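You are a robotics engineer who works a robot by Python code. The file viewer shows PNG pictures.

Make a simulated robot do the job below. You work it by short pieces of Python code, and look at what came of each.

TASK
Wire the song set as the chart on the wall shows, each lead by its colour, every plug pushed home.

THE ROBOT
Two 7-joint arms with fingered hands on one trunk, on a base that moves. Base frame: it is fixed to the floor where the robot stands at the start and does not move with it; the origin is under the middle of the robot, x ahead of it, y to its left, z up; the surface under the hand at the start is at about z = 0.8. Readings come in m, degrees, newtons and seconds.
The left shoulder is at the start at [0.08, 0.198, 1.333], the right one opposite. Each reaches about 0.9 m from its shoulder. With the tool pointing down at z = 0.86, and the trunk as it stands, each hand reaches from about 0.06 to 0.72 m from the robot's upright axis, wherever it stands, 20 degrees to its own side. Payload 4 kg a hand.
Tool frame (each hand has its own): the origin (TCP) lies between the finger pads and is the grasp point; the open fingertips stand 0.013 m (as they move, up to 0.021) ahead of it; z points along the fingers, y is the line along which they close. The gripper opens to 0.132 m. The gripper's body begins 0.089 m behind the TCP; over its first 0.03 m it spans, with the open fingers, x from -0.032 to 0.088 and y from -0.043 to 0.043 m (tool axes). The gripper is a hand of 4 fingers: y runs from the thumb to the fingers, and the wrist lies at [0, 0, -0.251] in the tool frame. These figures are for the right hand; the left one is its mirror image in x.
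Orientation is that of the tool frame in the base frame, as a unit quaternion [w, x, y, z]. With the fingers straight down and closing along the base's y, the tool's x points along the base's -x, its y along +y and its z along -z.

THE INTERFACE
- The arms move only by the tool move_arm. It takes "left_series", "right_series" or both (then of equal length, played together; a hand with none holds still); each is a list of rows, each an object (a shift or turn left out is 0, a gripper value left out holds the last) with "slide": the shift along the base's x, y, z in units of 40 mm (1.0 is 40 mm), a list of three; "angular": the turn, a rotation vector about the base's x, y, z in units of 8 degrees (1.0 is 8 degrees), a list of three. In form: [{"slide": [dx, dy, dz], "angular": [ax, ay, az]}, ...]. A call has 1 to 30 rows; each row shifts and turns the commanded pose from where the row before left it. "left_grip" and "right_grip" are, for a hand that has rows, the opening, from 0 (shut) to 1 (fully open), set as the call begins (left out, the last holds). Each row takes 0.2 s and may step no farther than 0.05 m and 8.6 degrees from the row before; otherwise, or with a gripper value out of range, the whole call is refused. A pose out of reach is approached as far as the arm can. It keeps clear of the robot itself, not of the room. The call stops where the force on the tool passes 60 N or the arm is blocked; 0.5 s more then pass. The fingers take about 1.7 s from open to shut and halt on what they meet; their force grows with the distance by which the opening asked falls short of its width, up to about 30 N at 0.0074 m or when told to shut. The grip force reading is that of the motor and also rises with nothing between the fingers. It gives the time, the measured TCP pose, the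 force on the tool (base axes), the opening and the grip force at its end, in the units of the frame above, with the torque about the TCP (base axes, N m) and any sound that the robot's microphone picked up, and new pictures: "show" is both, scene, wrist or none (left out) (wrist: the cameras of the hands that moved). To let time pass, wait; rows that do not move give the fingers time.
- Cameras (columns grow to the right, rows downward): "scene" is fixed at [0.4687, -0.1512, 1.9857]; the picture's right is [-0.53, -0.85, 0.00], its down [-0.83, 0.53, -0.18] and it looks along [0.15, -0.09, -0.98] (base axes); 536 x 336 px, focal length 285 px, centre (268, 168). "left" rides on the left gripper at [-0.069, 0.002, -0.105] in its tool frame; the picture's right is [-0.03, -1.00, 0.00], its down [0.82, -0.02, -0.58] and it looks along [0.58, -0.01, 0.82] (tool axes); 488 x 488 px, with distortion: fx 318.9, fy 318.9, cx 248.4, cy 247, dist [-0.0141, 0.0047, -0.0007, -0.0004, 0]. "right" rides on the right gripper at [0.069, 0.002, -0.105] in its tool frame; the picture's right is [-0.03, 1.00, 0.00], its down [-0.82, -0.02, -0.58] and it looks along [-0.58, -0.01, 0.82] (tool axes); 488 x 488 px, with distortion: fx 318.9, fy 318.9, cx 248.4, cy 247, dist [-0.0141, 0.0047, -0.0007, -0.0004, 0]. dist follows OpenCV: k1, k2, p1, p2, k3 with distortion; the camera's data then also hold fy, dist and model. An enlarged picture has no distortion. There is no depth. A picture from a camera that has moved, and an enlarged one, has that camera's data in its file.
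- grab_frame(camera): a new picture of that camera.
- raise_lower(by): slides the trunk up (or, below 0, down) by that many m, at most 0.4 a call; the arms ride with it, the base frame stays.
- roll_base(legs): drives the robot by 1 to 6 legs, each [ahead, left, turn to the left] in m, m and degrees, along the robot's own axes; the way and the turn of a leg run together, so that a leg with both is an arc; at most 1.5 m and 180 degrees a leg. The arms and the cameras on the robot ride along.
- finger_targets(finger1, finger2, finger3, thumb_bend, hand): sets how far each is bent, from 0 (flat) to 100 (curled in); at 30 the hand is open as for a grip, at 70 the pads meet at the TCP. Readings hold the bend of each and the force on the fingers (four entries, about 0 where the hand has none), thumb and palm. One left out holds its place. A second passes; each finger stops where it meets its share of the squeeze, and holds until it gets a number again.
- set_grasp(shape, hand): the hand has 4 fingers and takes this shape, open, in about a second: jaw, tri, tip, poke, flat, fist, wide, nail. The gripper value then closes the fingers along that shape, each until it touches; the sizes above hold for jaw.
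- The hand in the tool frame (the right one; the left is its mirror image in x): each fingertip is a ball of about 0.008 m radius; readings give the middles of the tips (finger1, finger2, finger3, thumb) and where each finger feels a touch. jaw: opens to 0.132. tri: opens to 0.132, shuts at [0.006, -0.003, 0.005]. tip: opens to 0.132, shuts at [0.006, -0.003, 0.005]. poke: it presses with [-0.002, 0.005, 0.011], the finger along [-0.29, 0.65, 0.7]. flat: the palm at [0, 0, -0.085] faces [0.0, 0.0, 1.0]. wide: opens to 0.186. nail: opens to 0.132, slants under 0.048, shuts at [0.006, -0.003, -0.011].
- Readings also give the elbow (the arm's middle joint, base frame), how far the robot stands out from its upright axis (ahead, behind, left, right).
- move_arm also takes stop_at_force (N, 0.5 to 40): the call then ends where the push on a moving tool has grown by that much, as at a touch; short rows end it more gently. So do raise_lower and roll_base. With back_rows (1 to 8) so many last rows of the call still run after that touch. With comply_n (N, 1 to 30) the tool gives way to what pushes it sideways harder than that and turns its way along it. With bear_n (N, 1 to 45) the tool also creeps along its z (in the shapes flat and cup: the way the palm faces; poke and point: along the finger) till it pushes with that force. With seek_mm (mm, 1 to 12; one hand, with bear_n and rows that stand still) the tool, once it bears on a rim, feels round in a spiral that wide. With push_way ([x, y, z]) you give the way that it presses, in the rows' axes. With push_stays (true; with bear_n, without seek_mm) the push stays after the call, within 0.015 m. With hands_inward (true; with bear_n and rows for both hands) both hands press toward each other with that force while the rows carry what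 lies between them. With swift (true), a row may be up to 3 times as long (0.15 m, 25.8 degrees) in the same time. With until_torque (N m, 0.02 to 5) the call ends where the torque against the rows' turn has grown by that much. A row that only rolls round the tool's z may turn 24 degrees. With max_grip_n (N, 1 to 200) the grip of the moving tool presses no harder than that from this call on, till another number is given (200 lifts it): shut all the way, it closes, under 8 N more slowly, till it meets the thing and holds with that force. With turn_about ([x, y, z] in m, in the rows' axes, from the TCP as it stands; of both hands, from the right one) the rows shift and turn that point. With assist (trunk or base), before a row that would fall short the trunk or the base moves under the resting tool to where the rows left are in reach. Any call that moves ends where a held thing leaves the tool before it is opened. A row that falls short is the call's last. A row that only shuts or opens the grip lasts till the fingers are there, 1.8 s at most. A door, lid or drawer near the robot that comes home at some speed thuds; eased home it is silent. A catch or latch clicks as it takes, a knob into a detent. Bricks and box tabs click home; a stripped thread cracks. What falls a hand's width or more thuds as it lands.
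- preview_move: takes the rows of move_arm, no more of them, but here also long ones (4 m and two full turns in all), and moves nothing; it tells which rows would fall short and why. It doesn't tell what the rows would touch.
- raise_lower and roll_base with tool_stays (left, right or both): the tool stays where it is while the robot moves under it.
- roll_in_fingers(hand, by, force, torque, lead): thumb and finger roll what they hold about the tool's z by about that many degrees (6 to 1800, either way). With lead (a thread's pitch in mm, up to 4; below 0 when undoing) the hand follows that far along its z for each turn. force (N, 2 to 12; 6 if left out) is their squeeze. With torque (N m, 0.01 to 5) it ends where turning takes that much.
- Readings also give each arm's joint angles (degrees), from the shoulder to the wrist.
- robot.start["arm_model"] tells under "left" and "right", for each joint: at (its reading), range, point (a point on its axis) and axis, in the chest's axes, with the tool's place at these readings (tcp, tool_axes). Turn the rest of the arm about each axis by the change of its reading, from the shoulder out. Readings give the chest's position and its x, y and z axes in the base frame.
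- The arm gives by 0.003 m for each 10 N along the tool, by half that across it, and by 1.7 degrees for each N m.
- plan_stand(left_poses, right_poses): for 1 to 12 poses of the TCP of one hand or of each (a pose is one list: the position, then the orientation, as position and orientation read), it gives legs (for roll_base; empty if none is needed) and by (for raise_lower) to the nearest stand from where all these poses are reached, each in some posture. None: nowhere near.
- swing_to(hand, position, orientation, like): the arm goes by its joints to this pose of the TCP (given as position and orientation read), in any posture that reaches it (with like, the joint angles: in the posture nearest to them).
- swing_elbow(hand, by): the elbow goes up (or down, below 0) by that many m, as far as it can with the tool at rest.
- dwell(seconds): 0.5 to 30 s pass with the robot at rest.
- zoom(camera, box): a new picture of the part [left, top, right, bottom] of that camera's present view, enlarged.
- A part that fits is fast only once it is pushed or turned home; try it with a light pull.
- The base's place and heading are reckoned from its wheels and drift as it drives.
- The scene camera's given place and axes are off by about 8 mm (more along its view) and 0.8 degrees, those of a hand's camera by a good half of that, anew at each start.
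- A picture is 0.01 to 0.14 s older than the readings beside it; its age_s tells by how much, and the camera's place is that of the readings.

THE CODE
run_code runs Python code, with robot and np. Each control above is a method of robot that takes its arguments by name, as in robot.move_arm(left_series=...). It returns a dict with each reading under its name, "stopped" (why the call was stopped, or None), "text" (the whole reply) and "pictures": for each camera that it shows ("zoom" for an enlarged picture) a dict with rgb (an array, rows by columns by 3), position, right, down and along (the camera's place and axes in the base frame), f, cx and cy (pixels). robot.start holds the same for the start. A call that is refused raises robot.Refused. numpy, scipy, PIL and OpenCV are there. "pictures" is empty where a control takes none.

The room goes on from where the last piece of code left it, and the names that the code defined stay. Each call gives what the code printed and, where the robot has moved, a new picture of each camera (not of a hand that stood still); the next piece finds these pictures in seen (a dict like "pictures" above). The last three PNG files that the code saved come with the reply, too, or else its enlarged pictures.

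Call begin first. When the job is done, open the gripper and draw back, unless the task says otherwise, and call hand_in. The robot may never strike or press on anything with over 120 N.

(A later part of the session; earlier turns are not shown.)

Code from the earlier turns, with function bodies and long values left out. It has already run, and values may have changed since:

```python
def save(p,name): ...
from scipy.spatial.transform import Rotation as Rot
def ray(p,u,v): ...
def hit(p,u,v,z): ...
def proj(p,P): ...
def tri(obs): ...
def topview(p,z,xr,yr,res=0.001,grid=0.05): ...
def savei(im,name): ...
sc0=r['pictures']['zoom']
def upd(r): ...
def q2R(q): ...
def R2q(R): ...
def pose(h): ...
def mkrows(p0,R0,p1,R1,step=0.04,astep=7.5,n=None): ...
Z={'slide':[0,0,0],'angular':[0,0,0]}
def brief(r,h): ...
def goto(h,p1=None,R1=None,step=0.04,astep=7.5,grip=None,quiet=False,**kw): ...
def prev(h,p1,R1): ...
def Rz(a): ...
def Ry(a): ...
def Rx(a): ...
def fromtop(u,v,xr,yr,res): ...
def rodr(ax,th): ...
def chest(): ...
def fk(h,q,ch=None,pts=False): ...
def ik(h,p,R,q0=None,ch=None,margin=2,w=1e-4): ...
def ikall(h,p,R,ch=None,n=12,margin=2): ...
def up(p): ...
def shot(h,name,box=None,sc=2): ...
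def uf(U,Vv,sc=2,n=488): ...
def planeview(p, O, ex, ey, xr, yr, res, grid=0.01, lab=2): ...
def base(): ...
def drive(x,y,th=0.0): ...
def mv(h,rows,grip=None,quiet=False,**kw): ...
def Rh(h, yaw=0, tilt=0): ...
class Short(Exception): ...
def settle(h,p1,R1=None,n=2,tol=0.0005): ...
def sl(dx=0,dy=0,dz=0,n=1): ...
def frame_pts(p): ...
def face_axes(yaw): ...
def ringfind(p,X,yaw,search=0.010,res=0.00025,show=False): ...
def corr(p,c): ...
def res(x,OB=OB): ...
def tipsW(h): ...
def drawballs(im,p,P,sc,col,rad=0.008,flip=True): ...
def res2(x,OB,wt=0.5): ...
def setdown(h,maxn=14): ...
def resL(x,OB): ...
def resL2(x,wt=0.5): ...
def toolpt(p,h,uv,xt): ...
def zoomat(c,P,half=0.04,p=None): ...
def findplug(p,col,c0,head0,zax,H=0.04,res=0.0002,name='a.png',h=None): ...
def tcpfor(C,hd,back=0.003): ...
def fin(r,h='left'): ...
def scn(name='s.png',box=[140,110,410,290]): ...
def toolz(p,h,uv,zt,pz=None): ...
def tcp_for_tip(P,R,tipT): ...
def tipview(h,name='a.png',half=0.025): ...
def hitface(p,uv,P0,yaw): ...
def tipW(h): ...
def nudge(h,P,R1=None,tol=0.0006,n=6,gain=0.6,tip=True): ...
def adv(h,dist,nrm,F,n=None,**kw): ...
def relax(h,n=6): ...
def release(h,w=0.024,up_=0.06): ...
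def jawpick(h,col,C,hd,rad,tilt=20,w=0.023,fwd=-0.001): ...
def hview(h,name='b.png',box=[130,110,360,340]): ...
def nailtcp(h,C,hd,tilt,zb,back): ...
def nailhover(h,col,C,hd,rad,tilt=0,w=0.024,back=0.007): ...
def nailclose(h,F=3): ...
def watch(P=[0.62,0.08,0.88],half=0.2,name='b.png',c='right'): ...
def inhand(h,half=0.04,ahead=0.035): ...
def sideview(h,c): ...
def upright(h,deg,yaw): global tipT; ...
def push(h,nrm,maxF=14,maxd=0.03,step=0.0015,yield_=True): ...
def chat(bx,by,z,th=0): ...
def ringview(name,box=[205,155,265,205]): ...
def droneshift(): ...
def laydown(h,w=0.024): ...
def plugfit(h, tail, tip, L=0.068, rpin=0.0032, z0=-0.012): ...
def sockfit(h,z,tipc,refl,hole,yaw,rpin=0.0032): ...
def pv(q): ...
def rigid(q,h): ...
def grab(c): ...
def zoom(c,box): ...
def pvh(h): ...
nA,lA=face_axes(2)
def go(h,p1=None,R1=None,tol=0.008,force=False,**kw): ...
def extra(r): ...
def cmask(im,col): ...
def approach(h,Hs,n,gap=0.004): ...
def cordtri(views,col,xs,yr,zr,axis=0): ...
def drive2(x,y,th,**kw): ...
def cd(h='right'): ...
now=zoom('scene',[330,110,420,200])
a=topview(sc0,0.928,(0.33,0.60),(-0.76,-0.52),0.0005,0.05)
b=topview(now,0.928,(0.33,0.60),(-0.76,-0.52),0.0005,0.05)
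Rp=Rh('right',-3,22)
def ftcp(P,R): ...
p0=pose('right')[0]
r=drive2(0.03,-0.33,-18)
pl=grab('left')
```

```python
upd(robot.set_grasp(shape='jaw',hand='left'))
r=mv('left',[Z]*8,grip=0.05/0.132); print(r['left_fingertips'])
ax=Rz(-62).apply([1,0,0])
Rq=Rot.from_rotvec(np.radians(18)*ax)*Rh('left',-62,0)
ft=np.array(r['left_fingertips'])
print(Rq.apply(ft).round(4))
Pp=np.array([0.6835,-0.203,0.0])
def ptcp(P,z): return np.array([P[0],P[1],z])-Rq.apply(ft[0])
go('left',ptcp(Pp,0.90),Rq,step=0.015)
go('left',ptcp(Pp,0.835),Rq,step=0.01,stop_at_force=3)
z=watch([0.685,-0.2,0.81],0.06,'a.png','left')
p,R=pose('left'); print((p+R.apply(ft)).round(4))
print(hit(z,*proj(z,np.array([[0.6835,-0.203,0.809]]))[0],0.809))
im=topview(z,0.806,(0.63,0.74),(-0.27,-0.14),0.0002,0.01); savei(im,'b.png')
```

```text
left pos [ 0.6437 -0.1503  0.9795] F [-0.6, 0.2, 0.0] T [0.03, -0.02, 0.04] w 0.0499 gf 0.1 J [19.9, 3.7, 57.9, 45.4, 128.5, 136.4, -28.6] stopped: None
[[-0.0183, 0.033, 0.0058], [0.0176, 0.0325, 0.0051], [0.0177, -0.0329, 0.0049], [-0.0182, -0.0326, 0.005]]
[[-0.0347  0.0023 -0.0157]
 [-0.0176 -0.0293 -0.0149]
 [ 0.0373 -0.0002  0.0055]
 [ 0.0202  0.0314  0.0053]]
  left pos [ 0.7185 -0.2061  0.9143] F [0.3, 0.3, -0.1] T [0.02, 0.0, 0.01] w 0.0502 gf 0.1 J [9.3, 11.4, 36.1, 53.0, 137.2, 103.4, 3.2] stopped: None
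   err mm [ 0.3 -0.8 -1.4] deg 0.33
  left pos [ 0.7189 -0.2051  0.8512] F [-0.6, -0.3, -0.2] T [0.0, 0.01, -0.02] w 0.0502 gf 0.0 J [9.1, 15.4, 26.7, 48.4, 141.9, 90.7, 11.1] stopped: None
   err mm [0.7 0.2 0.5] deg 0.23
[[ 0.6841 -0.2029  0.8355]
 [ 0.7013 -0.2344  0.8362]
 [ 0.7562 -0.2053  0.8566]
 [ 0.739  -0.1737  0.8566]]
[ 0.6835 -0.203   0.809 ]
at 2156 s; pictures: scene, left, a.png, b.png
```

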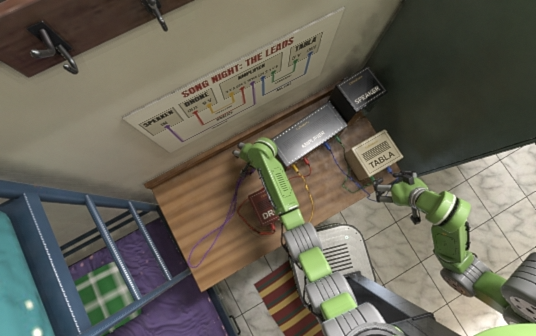

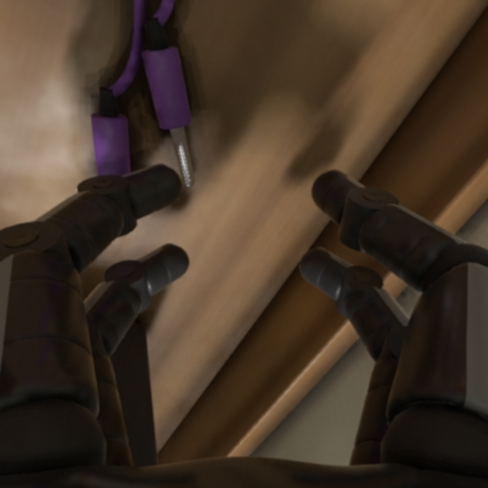

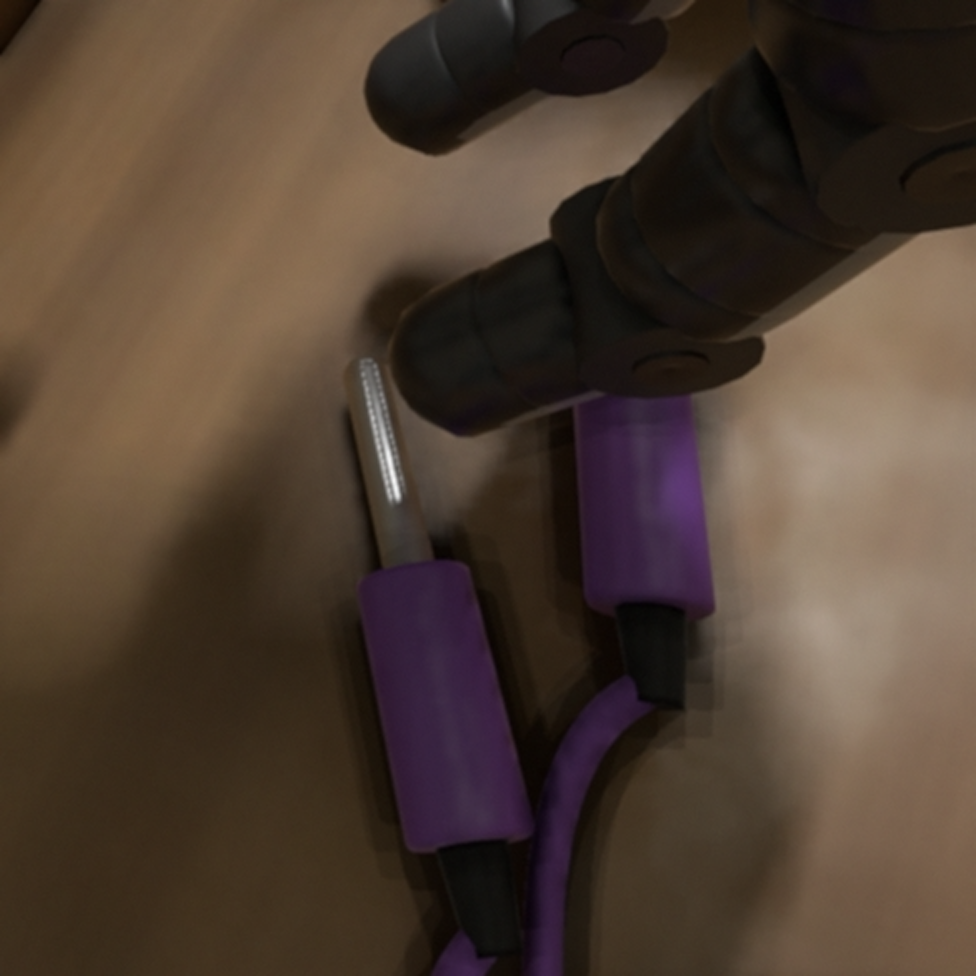

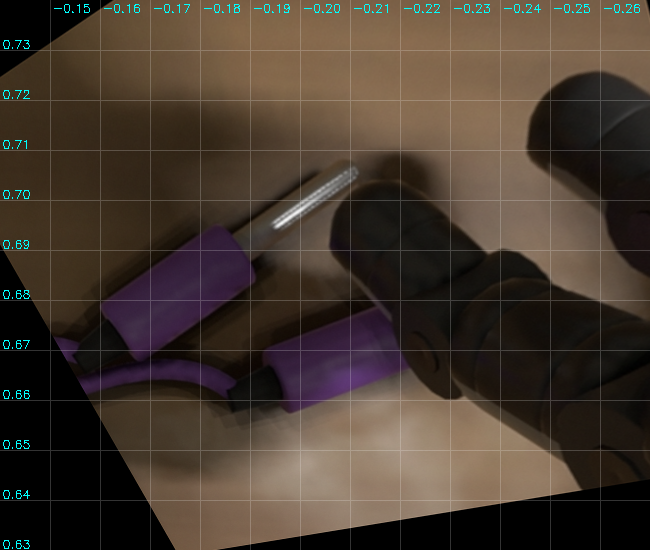

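```python
r=mv('left',sl(dx=0.002,dy=0.0,n=1)+[Z])
r=mv('left',sl(dz=-0.025,n=10),stop_at_force=2)
p,R=pose('left'); print((p+R.apply(ft)).round(4))
r=mv('left',sl(dx=0.006,dy=0.02,n=5)+[Z]*2,stop_at_force=4)
z=watch([0.685,-0.17,0.81],0.06,'a.png','left')
r=mv('left',sl(dx=0.008,dy=0.025,n=6)+[Z]*2,stop_at_force=4)
z=watch([0.685,-0.15,0.81],0.07,'b.png','left')
p,R=pose('left'); print((p+R.apply(ft)).round(4))
```

```text
left pos [ 0.721  -0.2045  0.8522] F [0.3, 0.2, -0.5] T [0.01, -0.01, -0.01] w 0.0502 gf 0.0 J [9.2, 15.9, 26.4, 48.0, 142.1, 90.5, 11.1] stopped: None
  left pos [ 0.7223 -0.2047  0.8276] F [-0.6, 0.6, -0.1] T [0.03, 0.0, 0.01] w 0.0502 gf 0.0 J [9.3, 18.2, 22.4, 45.4, 143.9, 85.1, 14.0] stopped: None
[[ 0.6875 -0.2025  0.8119]
 [ 0.7047 -0.234   0.8126]
 [ 0.7596 -0.2049  0.833 ]
 [ 0.7424 -0.1733  0.833 ]]
  left pos [ 0.7277 -0.1839  0.827 ] F [0.0, -0.3, -0.4] T [0.01, -0.01, 0.0] w 0.0502 gf 0.0 J [11.6, 19.1, 21.9, 44.7, 144.9, 84.1, 12.0] stopped: None
  left pos [ 0.7357 -0.1592  0.8262] F [-0.2, 0.6, 0.4] T [0.03, -0.01, -0.02] w 0.0502 gf 0.1 J [14.6, 21.0, 20.8, 43.1, 146.3, 82.5, 9.7] stopped: None
[[ 0.701  -0.1569  0.8105]
 [ 0.7181 -0.1885  0.8112]
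 [ 0.773  -0.1594  0.8317]
 [ 0.7558 -0.1278  0.8317]]
at 2162 s; pictures: scene, left, a.png, b.png
```

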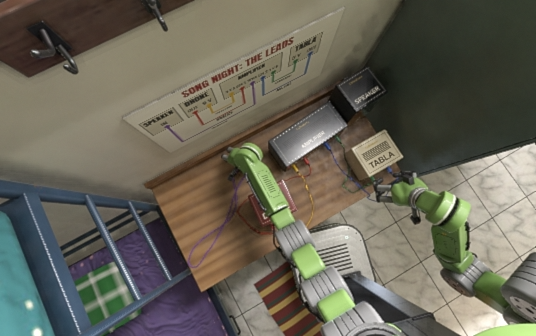

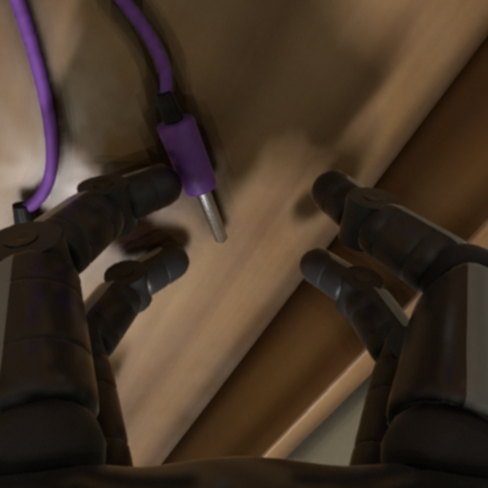

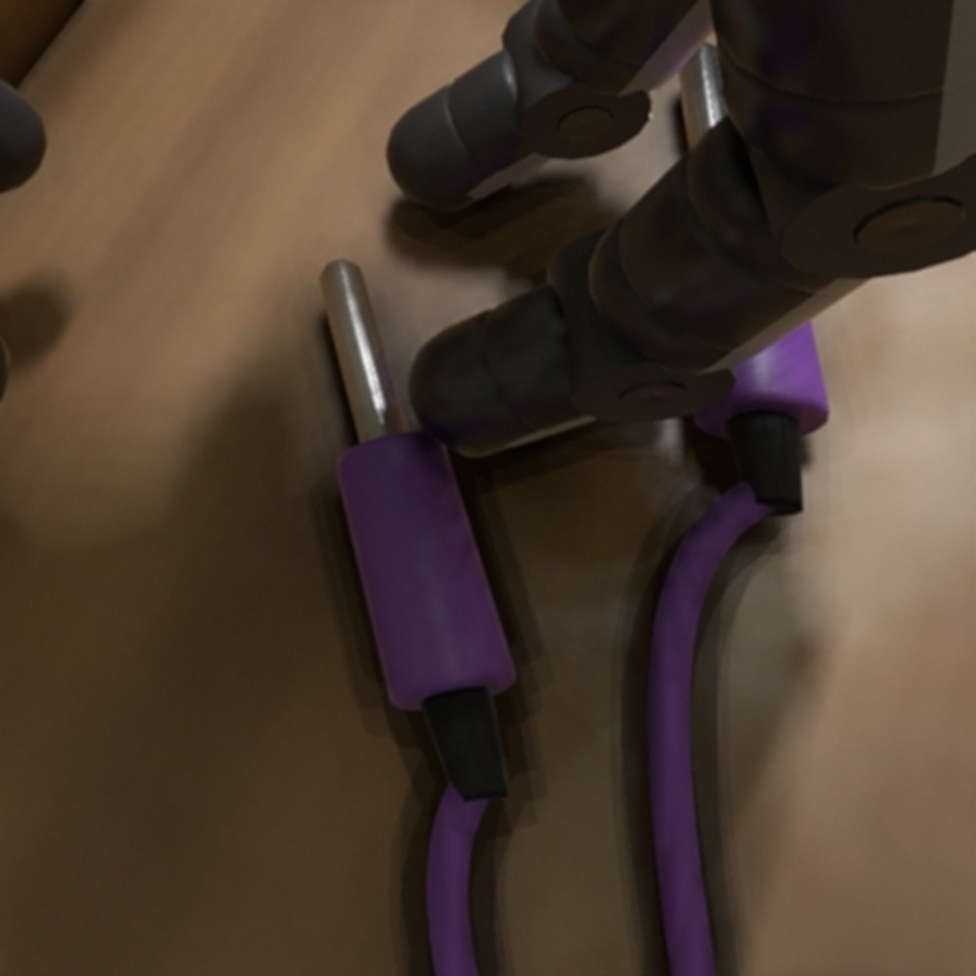

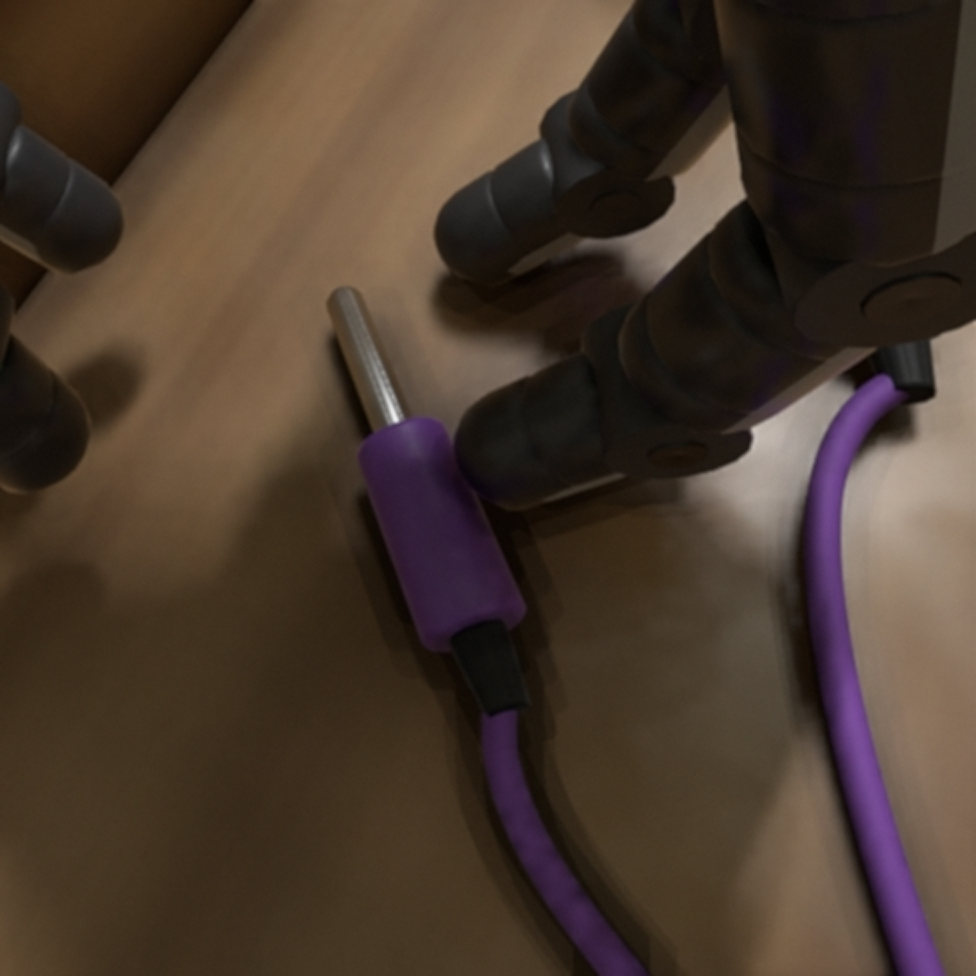

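```python
r=mv('left',sl(dx=0.003,dy=0.02,n=5)+[Z]*2,stop_at_force=3)
r=mv('left',sl(dx=-0.004,dy=-0.004,n=1)+sl(dx=-0.01,dz=0.07,n=5))
go('left',[0.68,-0.10,0.93],Rh('left',-45,0),step=0.015)
upd(robot.set_grasp(shape='nail',hand='left'))
z=watch([0.70,-0.13,0.807],0.08,'a.png','left')
savei(topview(z,0.807,(0.62,0.78),(-0.23,-0.03),0.00025,0.02),'b.png')
```

```text
left pos [ 0.7384 -0.1395  0.8265] F [0.1, 0.4, 0.1] T [-0.02, -0.02, 0.01] w 0.0502 gf 0.0 J [16.9, 21.8, 20.4, 42.4, 147.3, 81.6, 7.6] stopped: None
  left pos [ 0.7225 -0.1434  0.8978] F [0.4, 0.0, -0.4] T [-0.05, 0.04, 0.01] w 0.0502 gf 0.0 J [16.4, 12.7, 32.0, 54.8, 140.1, 100.5, -2.0] stopped: None
  left pos [ 0.683  -0.1005  0.9291] F [-0.7, -0.4, -0.4] T [0.0, 0.0, 0.0] w 0.05 gf 0.0 J [25.4, 19.4, 36.0, 46.8, 134.6, 127.9, -8.4] stopped: None
   err mm [ 3.  -0.5 -0.9] deg 0.23
at 2168 s; pictures: scene, left, a.png, b.png
```

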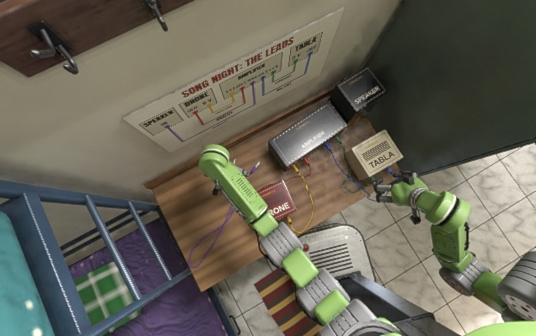

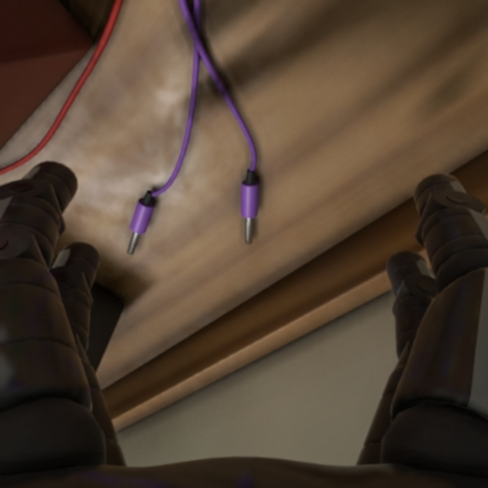

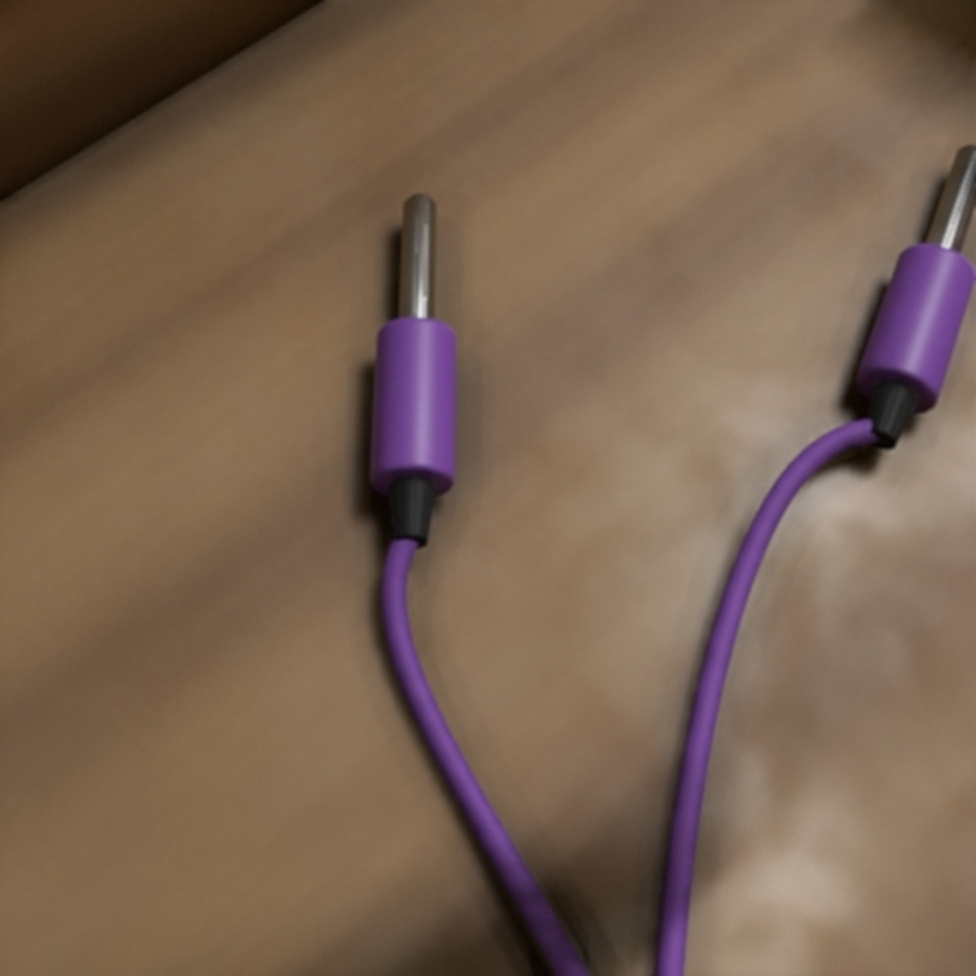

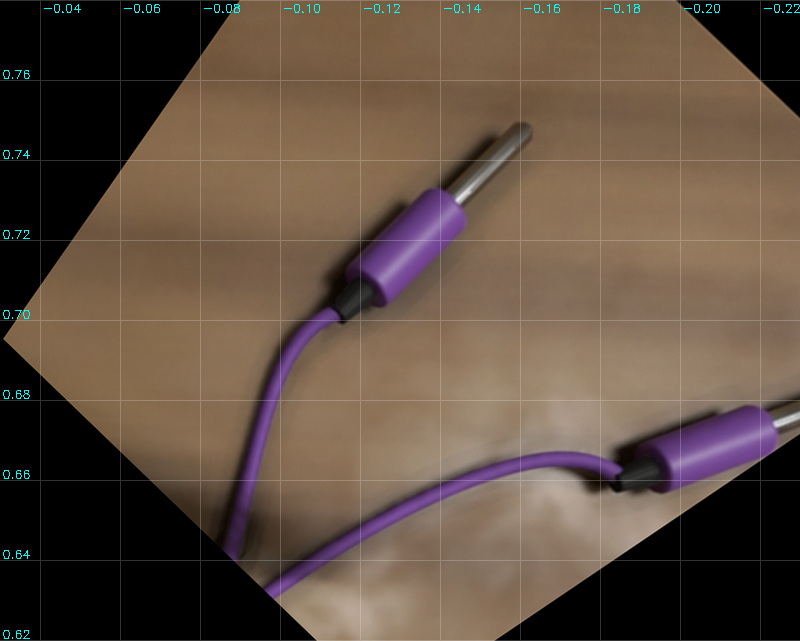

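```python
print(ik('left',np.array([0.70,-0.114,0.795]),Rh('left',-45,0)))
C,hd=nailhover('left','purple',np.array([0.7185,-0.1315]),-45,0.0067,0,0.024,0.007)
print(C,hd)
```

```text
(array([ 23.54087124,  37.47902248,   8.28448089,  30.92752078,
       152.82472381,  91.42871911,  11.97256904]), np.float64(1.7580941732258632e-07), np.float64(3.29516241202288e-05))
plug centre [ 0.7209 -0.1346  0.8077] heading -45.0 len 30.2 width 13.1
  nudged [ 0.7024 -0.1165  0.8142] err [-0.8  0.5  0.2] ang 0.18 n 1 F [-0.5, 0.5, 0.2]
[ 0.72088026 -0.13463449  0.8077    ] -44.9512583879858
at 2174 s; pictures: scene, left, a.png, b.png
```

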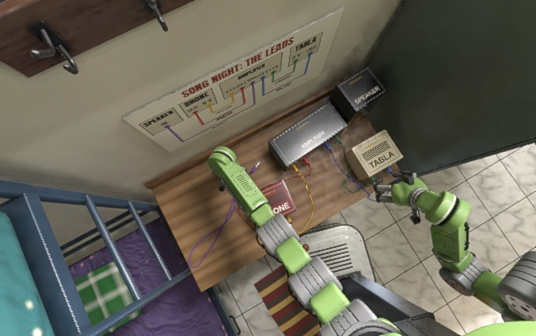

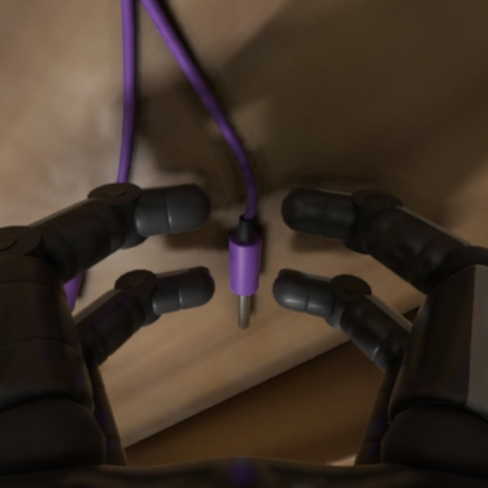

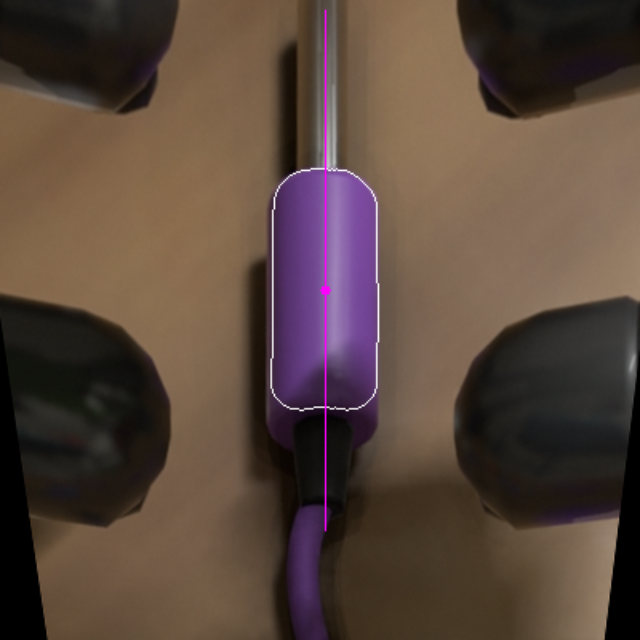

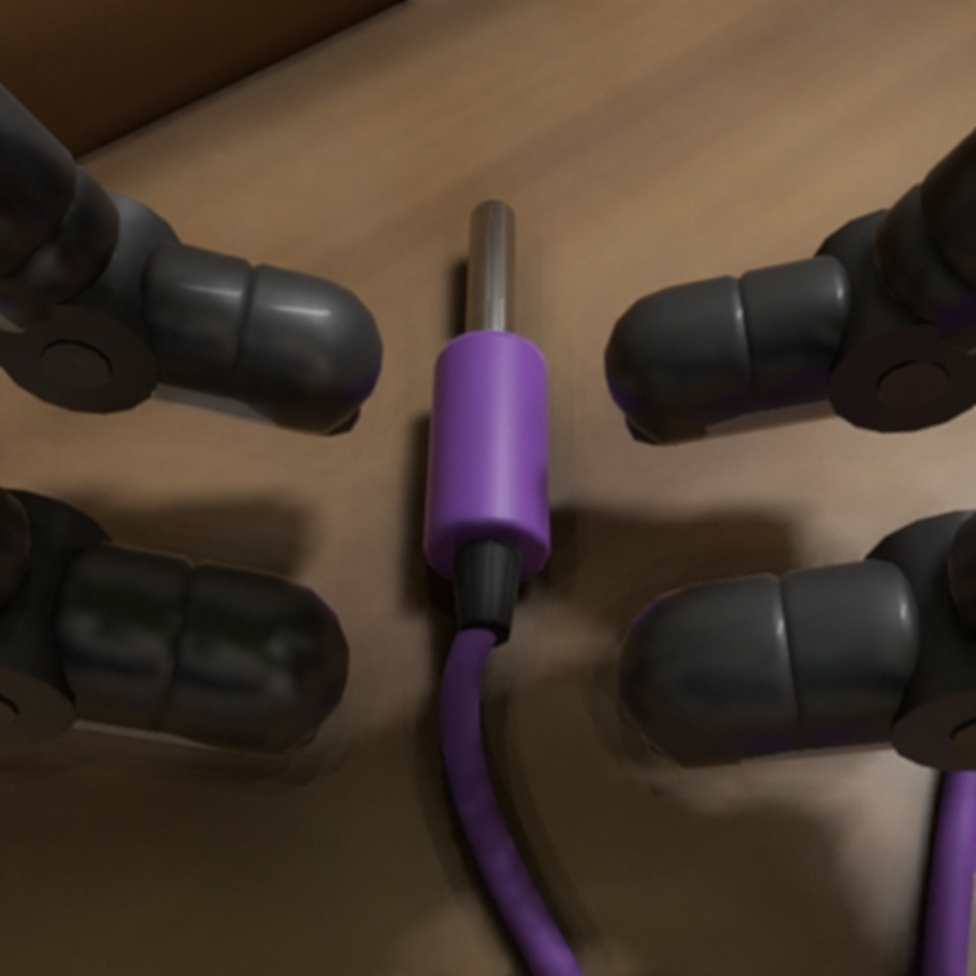

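```python
d=-0.0025*Rz(hd).apply([1,0,0])
mv('left',sl(*d)+[Z]*2,quiet=True)
nailclose('left',3)
inhand('left')
```

```text
!! stopped in row 10 (left hand): the force on the tool changed by as much as was asked; the commanded pose now lies on the row's line, as far along as the tool got
  left pos [ 0.7019 -0.115   0.7956] F [1.0, -1.1, 4.1] T [0.04, 0.0, -0.02] w 0.0242 gf 0.1 J [23.6, 37.8, 7.1, 32.7, 152.6, 92.3, 11.4] stopped: None
   mean [-0.11, -0.26, 2.15] ff [0.1, 2.3, 0.0, 0.0, 2.4, 0.0] tips [[-0.0182, 0.0201, -0.0105], [0.019, 0.0202, -0.0109], [0.0181, -0.0191, -0.0108], [-0.0182, -0.0206, -0.0111]]
   mean [-0.16, -0.08, 3.27] ff [1.4, 4.2, 4.0, 0.0, 0.7, 0.0] tips [[-0.0178, 0.0058, -0.0114], [0.0172, 0.0131, -0.0103], [0.0174, -0.0126, -0.0107], [-0.0176, -0.0088, -0.0108]]
  left pos [ 0.7013 -0.1148  0.7954] F [-0.2, 0.3, 4.2] T [0.08, 0.03, 0.0] w 0.002 gf 29.6 J [23.6, 37.8, 7.1, 32.6, 152.5, 92.4, 11.4] stopped: None
   mean [-0.13, 0.03, 2.79] ff [1.0, 25.3, 24.7, 0.0, 2.0, 0.0] tips [[-0.0176, 0.0047, -0.011], [0.0185, 0.0121, -0.0116], [0.0179, -0.0113, -0.0126], [-0.0172, -0.0079, -0.0119]]
  left pos [ 0.7014 -0.1154  0.8129] F [0.5, -0.1, -0.7] T [0.0, 0.01, -0.01] w 0.0019 gf 29.6 J [23.6, 34.4, 11.1, 35.9, 150.5, 97.5, 9.2] stopped: None
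   mean [-0.19, 0.02, -0.02] ff [0.1, 25.3, 24.8, 0.0, 0.0, 0.0] tips [[-0.0176, 0.0047, -0.011], [0.0185, 0.0121, -0.0116], [0.0179, -0.0113, -0.0126], [-0.0172, -0.0079, -0.0119]]
at 2185 s; pictures: scene, left, a.png, b.png
```

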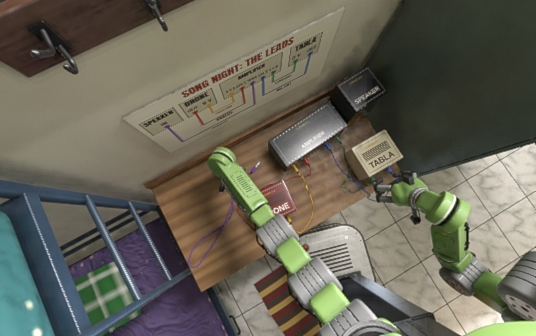

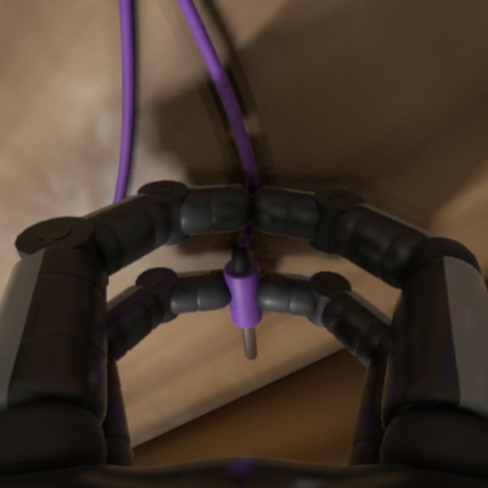

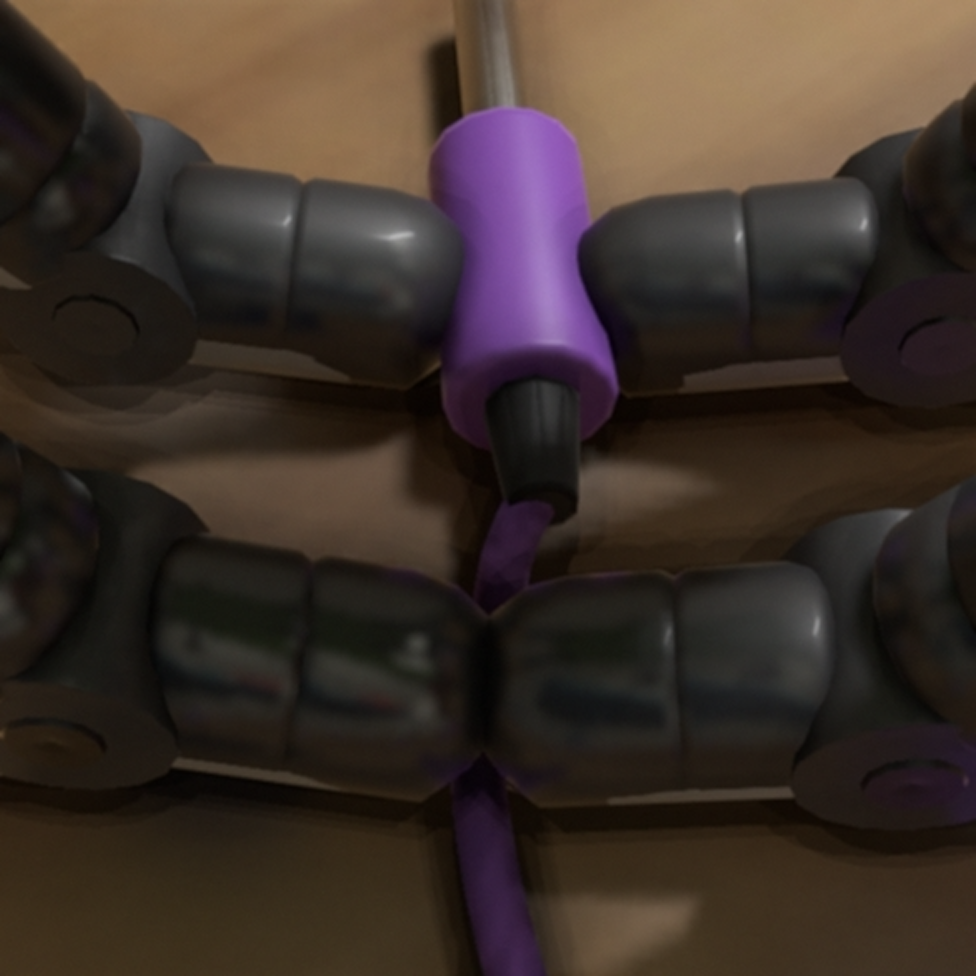

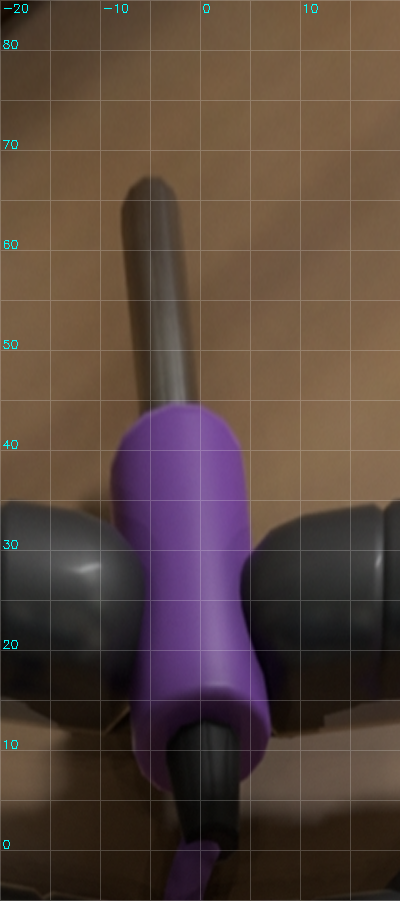

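```python
go('left',[0.69,-0.12,0.90],Rh('left',-45,0),step=0.012)
go('left',[0.66,-0.19,0.98],Rh('left',-45,0),step=0.012,stop_at_force=4)
go('left',[0.595,-0.29,0.98],Rh('left',-35,0),step=0.012,stop_at_force=4)
scn('a.png',[180,130,360,280])
go('left',[0.54,-0.42,0.97],Rh('left',-10,0),step=0.012,stop_at_force=4)
inhand('left')
scn('s.png',[180,130,360,280])
```

```text
left pos [ 0.6886 -0.1208  0.8995] F [-0.2, 0.0, 0.0] T [-0.01, 0.01, -0.02] w 0.0018 gf 30.2 J [23.1, 22.1, 29.2, 47.0, 138.5, 121.3, -2.1] stopped: None
   err mm [-1.4 -0.8 -0.5] deg 0.31
  left pos [ 0.6598 -0.1893  0.9823] F [0.0, 0.0, 0.1] T [0.03, 0.03, 0.04] w 0.0018 gf 30.5 J [15.4, 11.4, 48.4, 51.0, 122.7, 144.1, -9.9] stopped: None
   err mm [-0.2  0.7  2.3] deg 0.27
  left pos [ 0.5949 -0.29    0.9797] F [-0.7, -0.3, -0.9] T [0.01, 0.02, 0.0] w 0.0018 gf 30.2 J [1.9, -1.0, 53.9, 61.9, 115.3, 153.1, 6.0] stopped: None
   err mm [-0.1  0.  -0.3] deg 0.3
  left pos [ 0.5391 -0.4214  0.9681] F [0.3, -0.4, -0.2] T [-0.01, -0.01, -0.01] w 0.0014 gf 29.7 J [-16.3, 3.4, 43.0, 68.4, 116.0, 152.5, 50.5] stopped: None
   err mm [-0.9 -1.4 -1.9] deg 0.64
at 2204 s; pictures: scene, left, a.png, b.png, s.png
```

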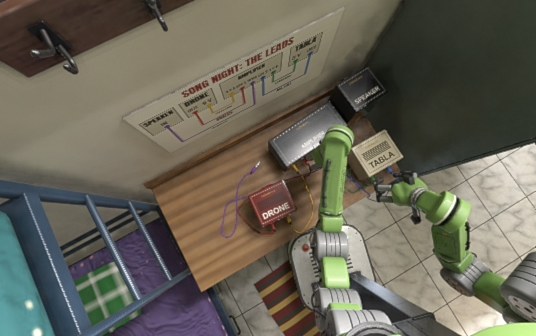

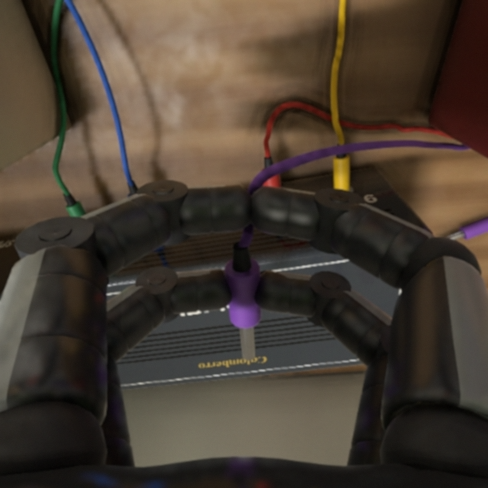

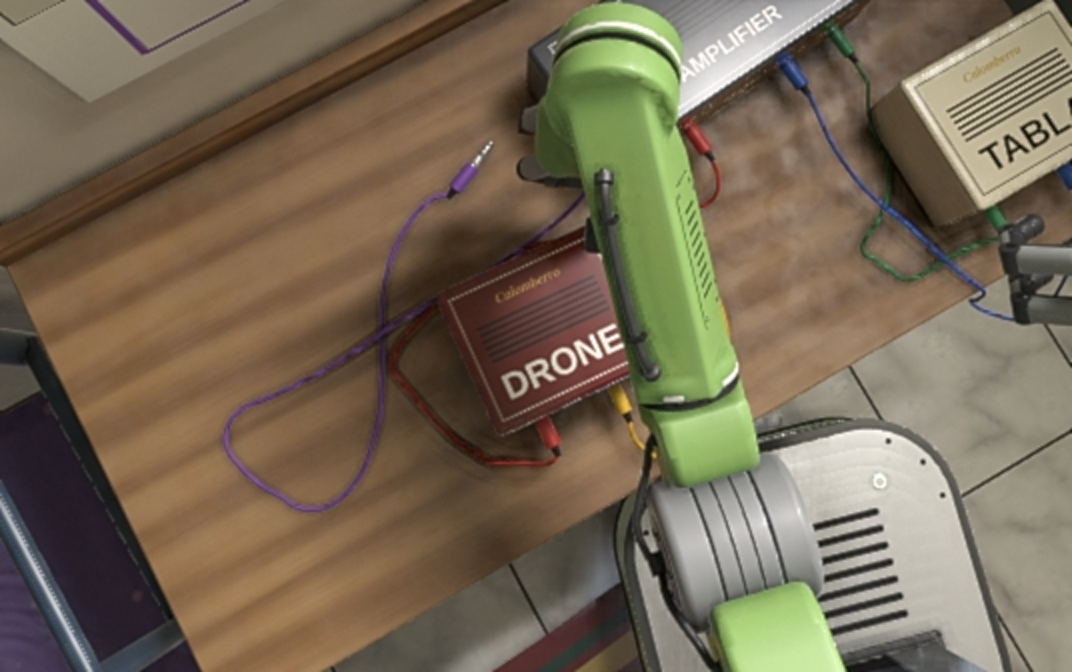

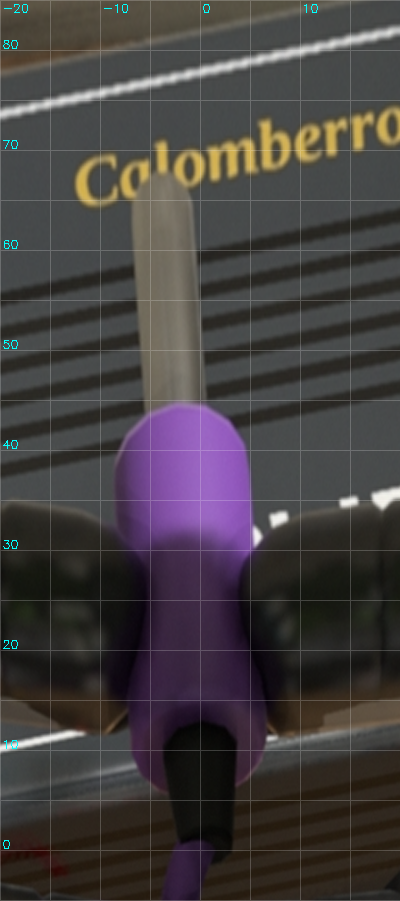

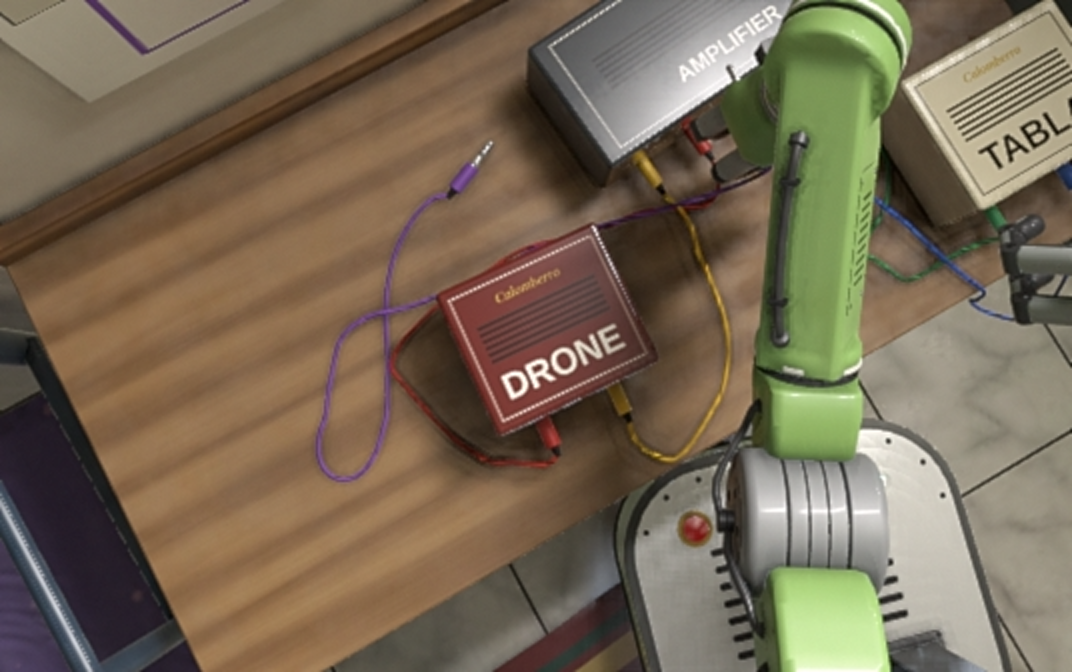

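```python
tipT,pit,yw=plugfit('left',(0.5,-4),(-4.0,64))
RI=Rh('left',2-yw,pit)
SP=np.array([0.594,-0.467,0.84])
T=tcp_for_tip(SP-nA*0.016,RI,tipT); print(T)
go('left',[T[0],T[1],0.95],RI,step=0.01,stop_at_force=4)
go('left',T,RI,step=0.007,stop_at_force=4)
z=tipview('left','a.png',0.04)
```

```text
pitch down 1.8 yaw left 4.0 tipT [ 0.0635 -0.0041 -0.0106]
[ 0.51477854 -0.46938839  0.82745164]
  left pos [ 0.5148 -0.4664  0.9504] F [0.0, -0.7, -1.1] T [-0.02, 0.01, 0.01] w 0.0016 gf 30.0 J [-23.1, 7.1, 33.4, 73.3, 120.0, 146.7, 69.1] stopped: None
   err mm [0.  3.  0.4] deg 0.57
  left pos [ 0.5166 -0.4708  0.8282] F [0.2, -0.3, 0.6] T [-0.05, -0.01, -0.04] w 0.0016 gf 30.5 J [-23.6, 13.5, 13.5, 68.6, 140.3, 115.8, 90.5] stopped: None
   err mm [ 1.8 -1.4  0.7] deg 0.31
at 2212 s; pictures: scene, left, a.png
```

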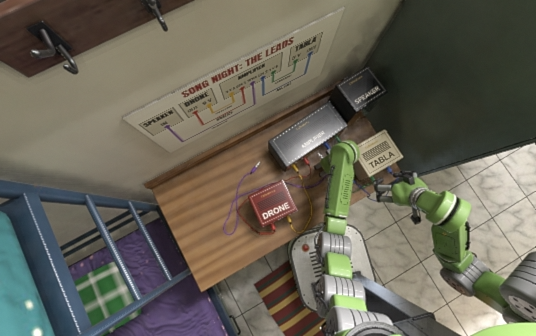

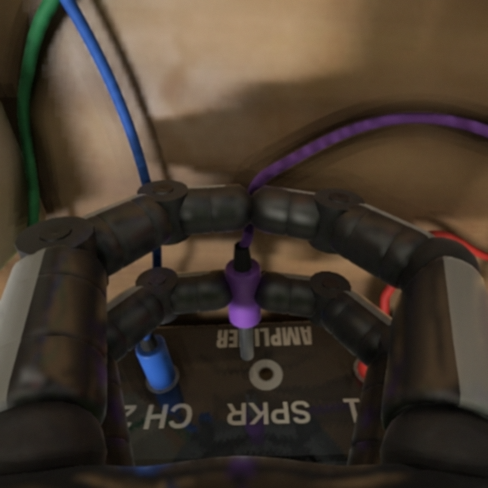

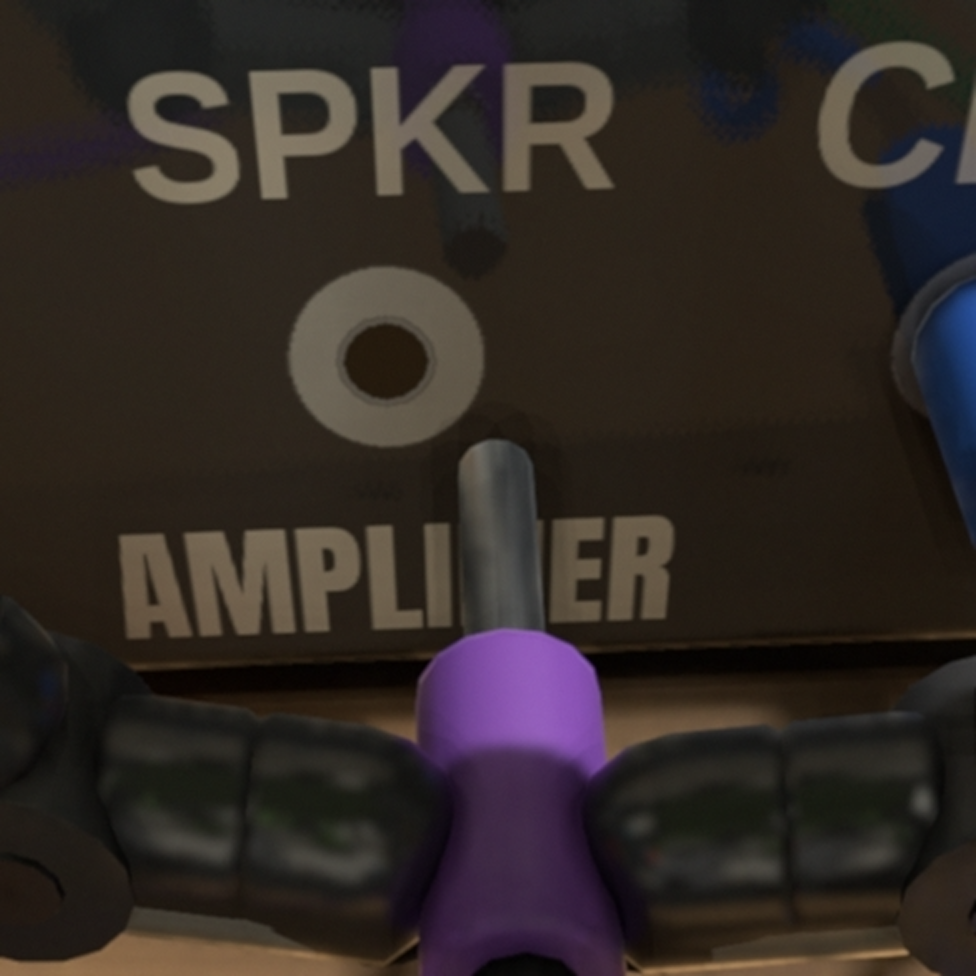

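```python
Hs=sockfit('left',z,(496,472),(474,252),(386,361),2)
z=approach('left',Hs,nA)
```

```text
tip px pred [487.25070211 511.80204383] seen (496, 472)
gap tip-face mm 13.5 resid [ 0.  -0.3  0. ]
hole [ 0.5947 -0.4608  0.8427]
hole by z [ 0.6003 -0.4606  0.8392] tip corr [ 1.7 -0.9  2.4]
move [ 9.2  9.  -0.3]
[-1.51, 0.36, 0.25]
at 2214 s; pictures: scene, left, a.png
```

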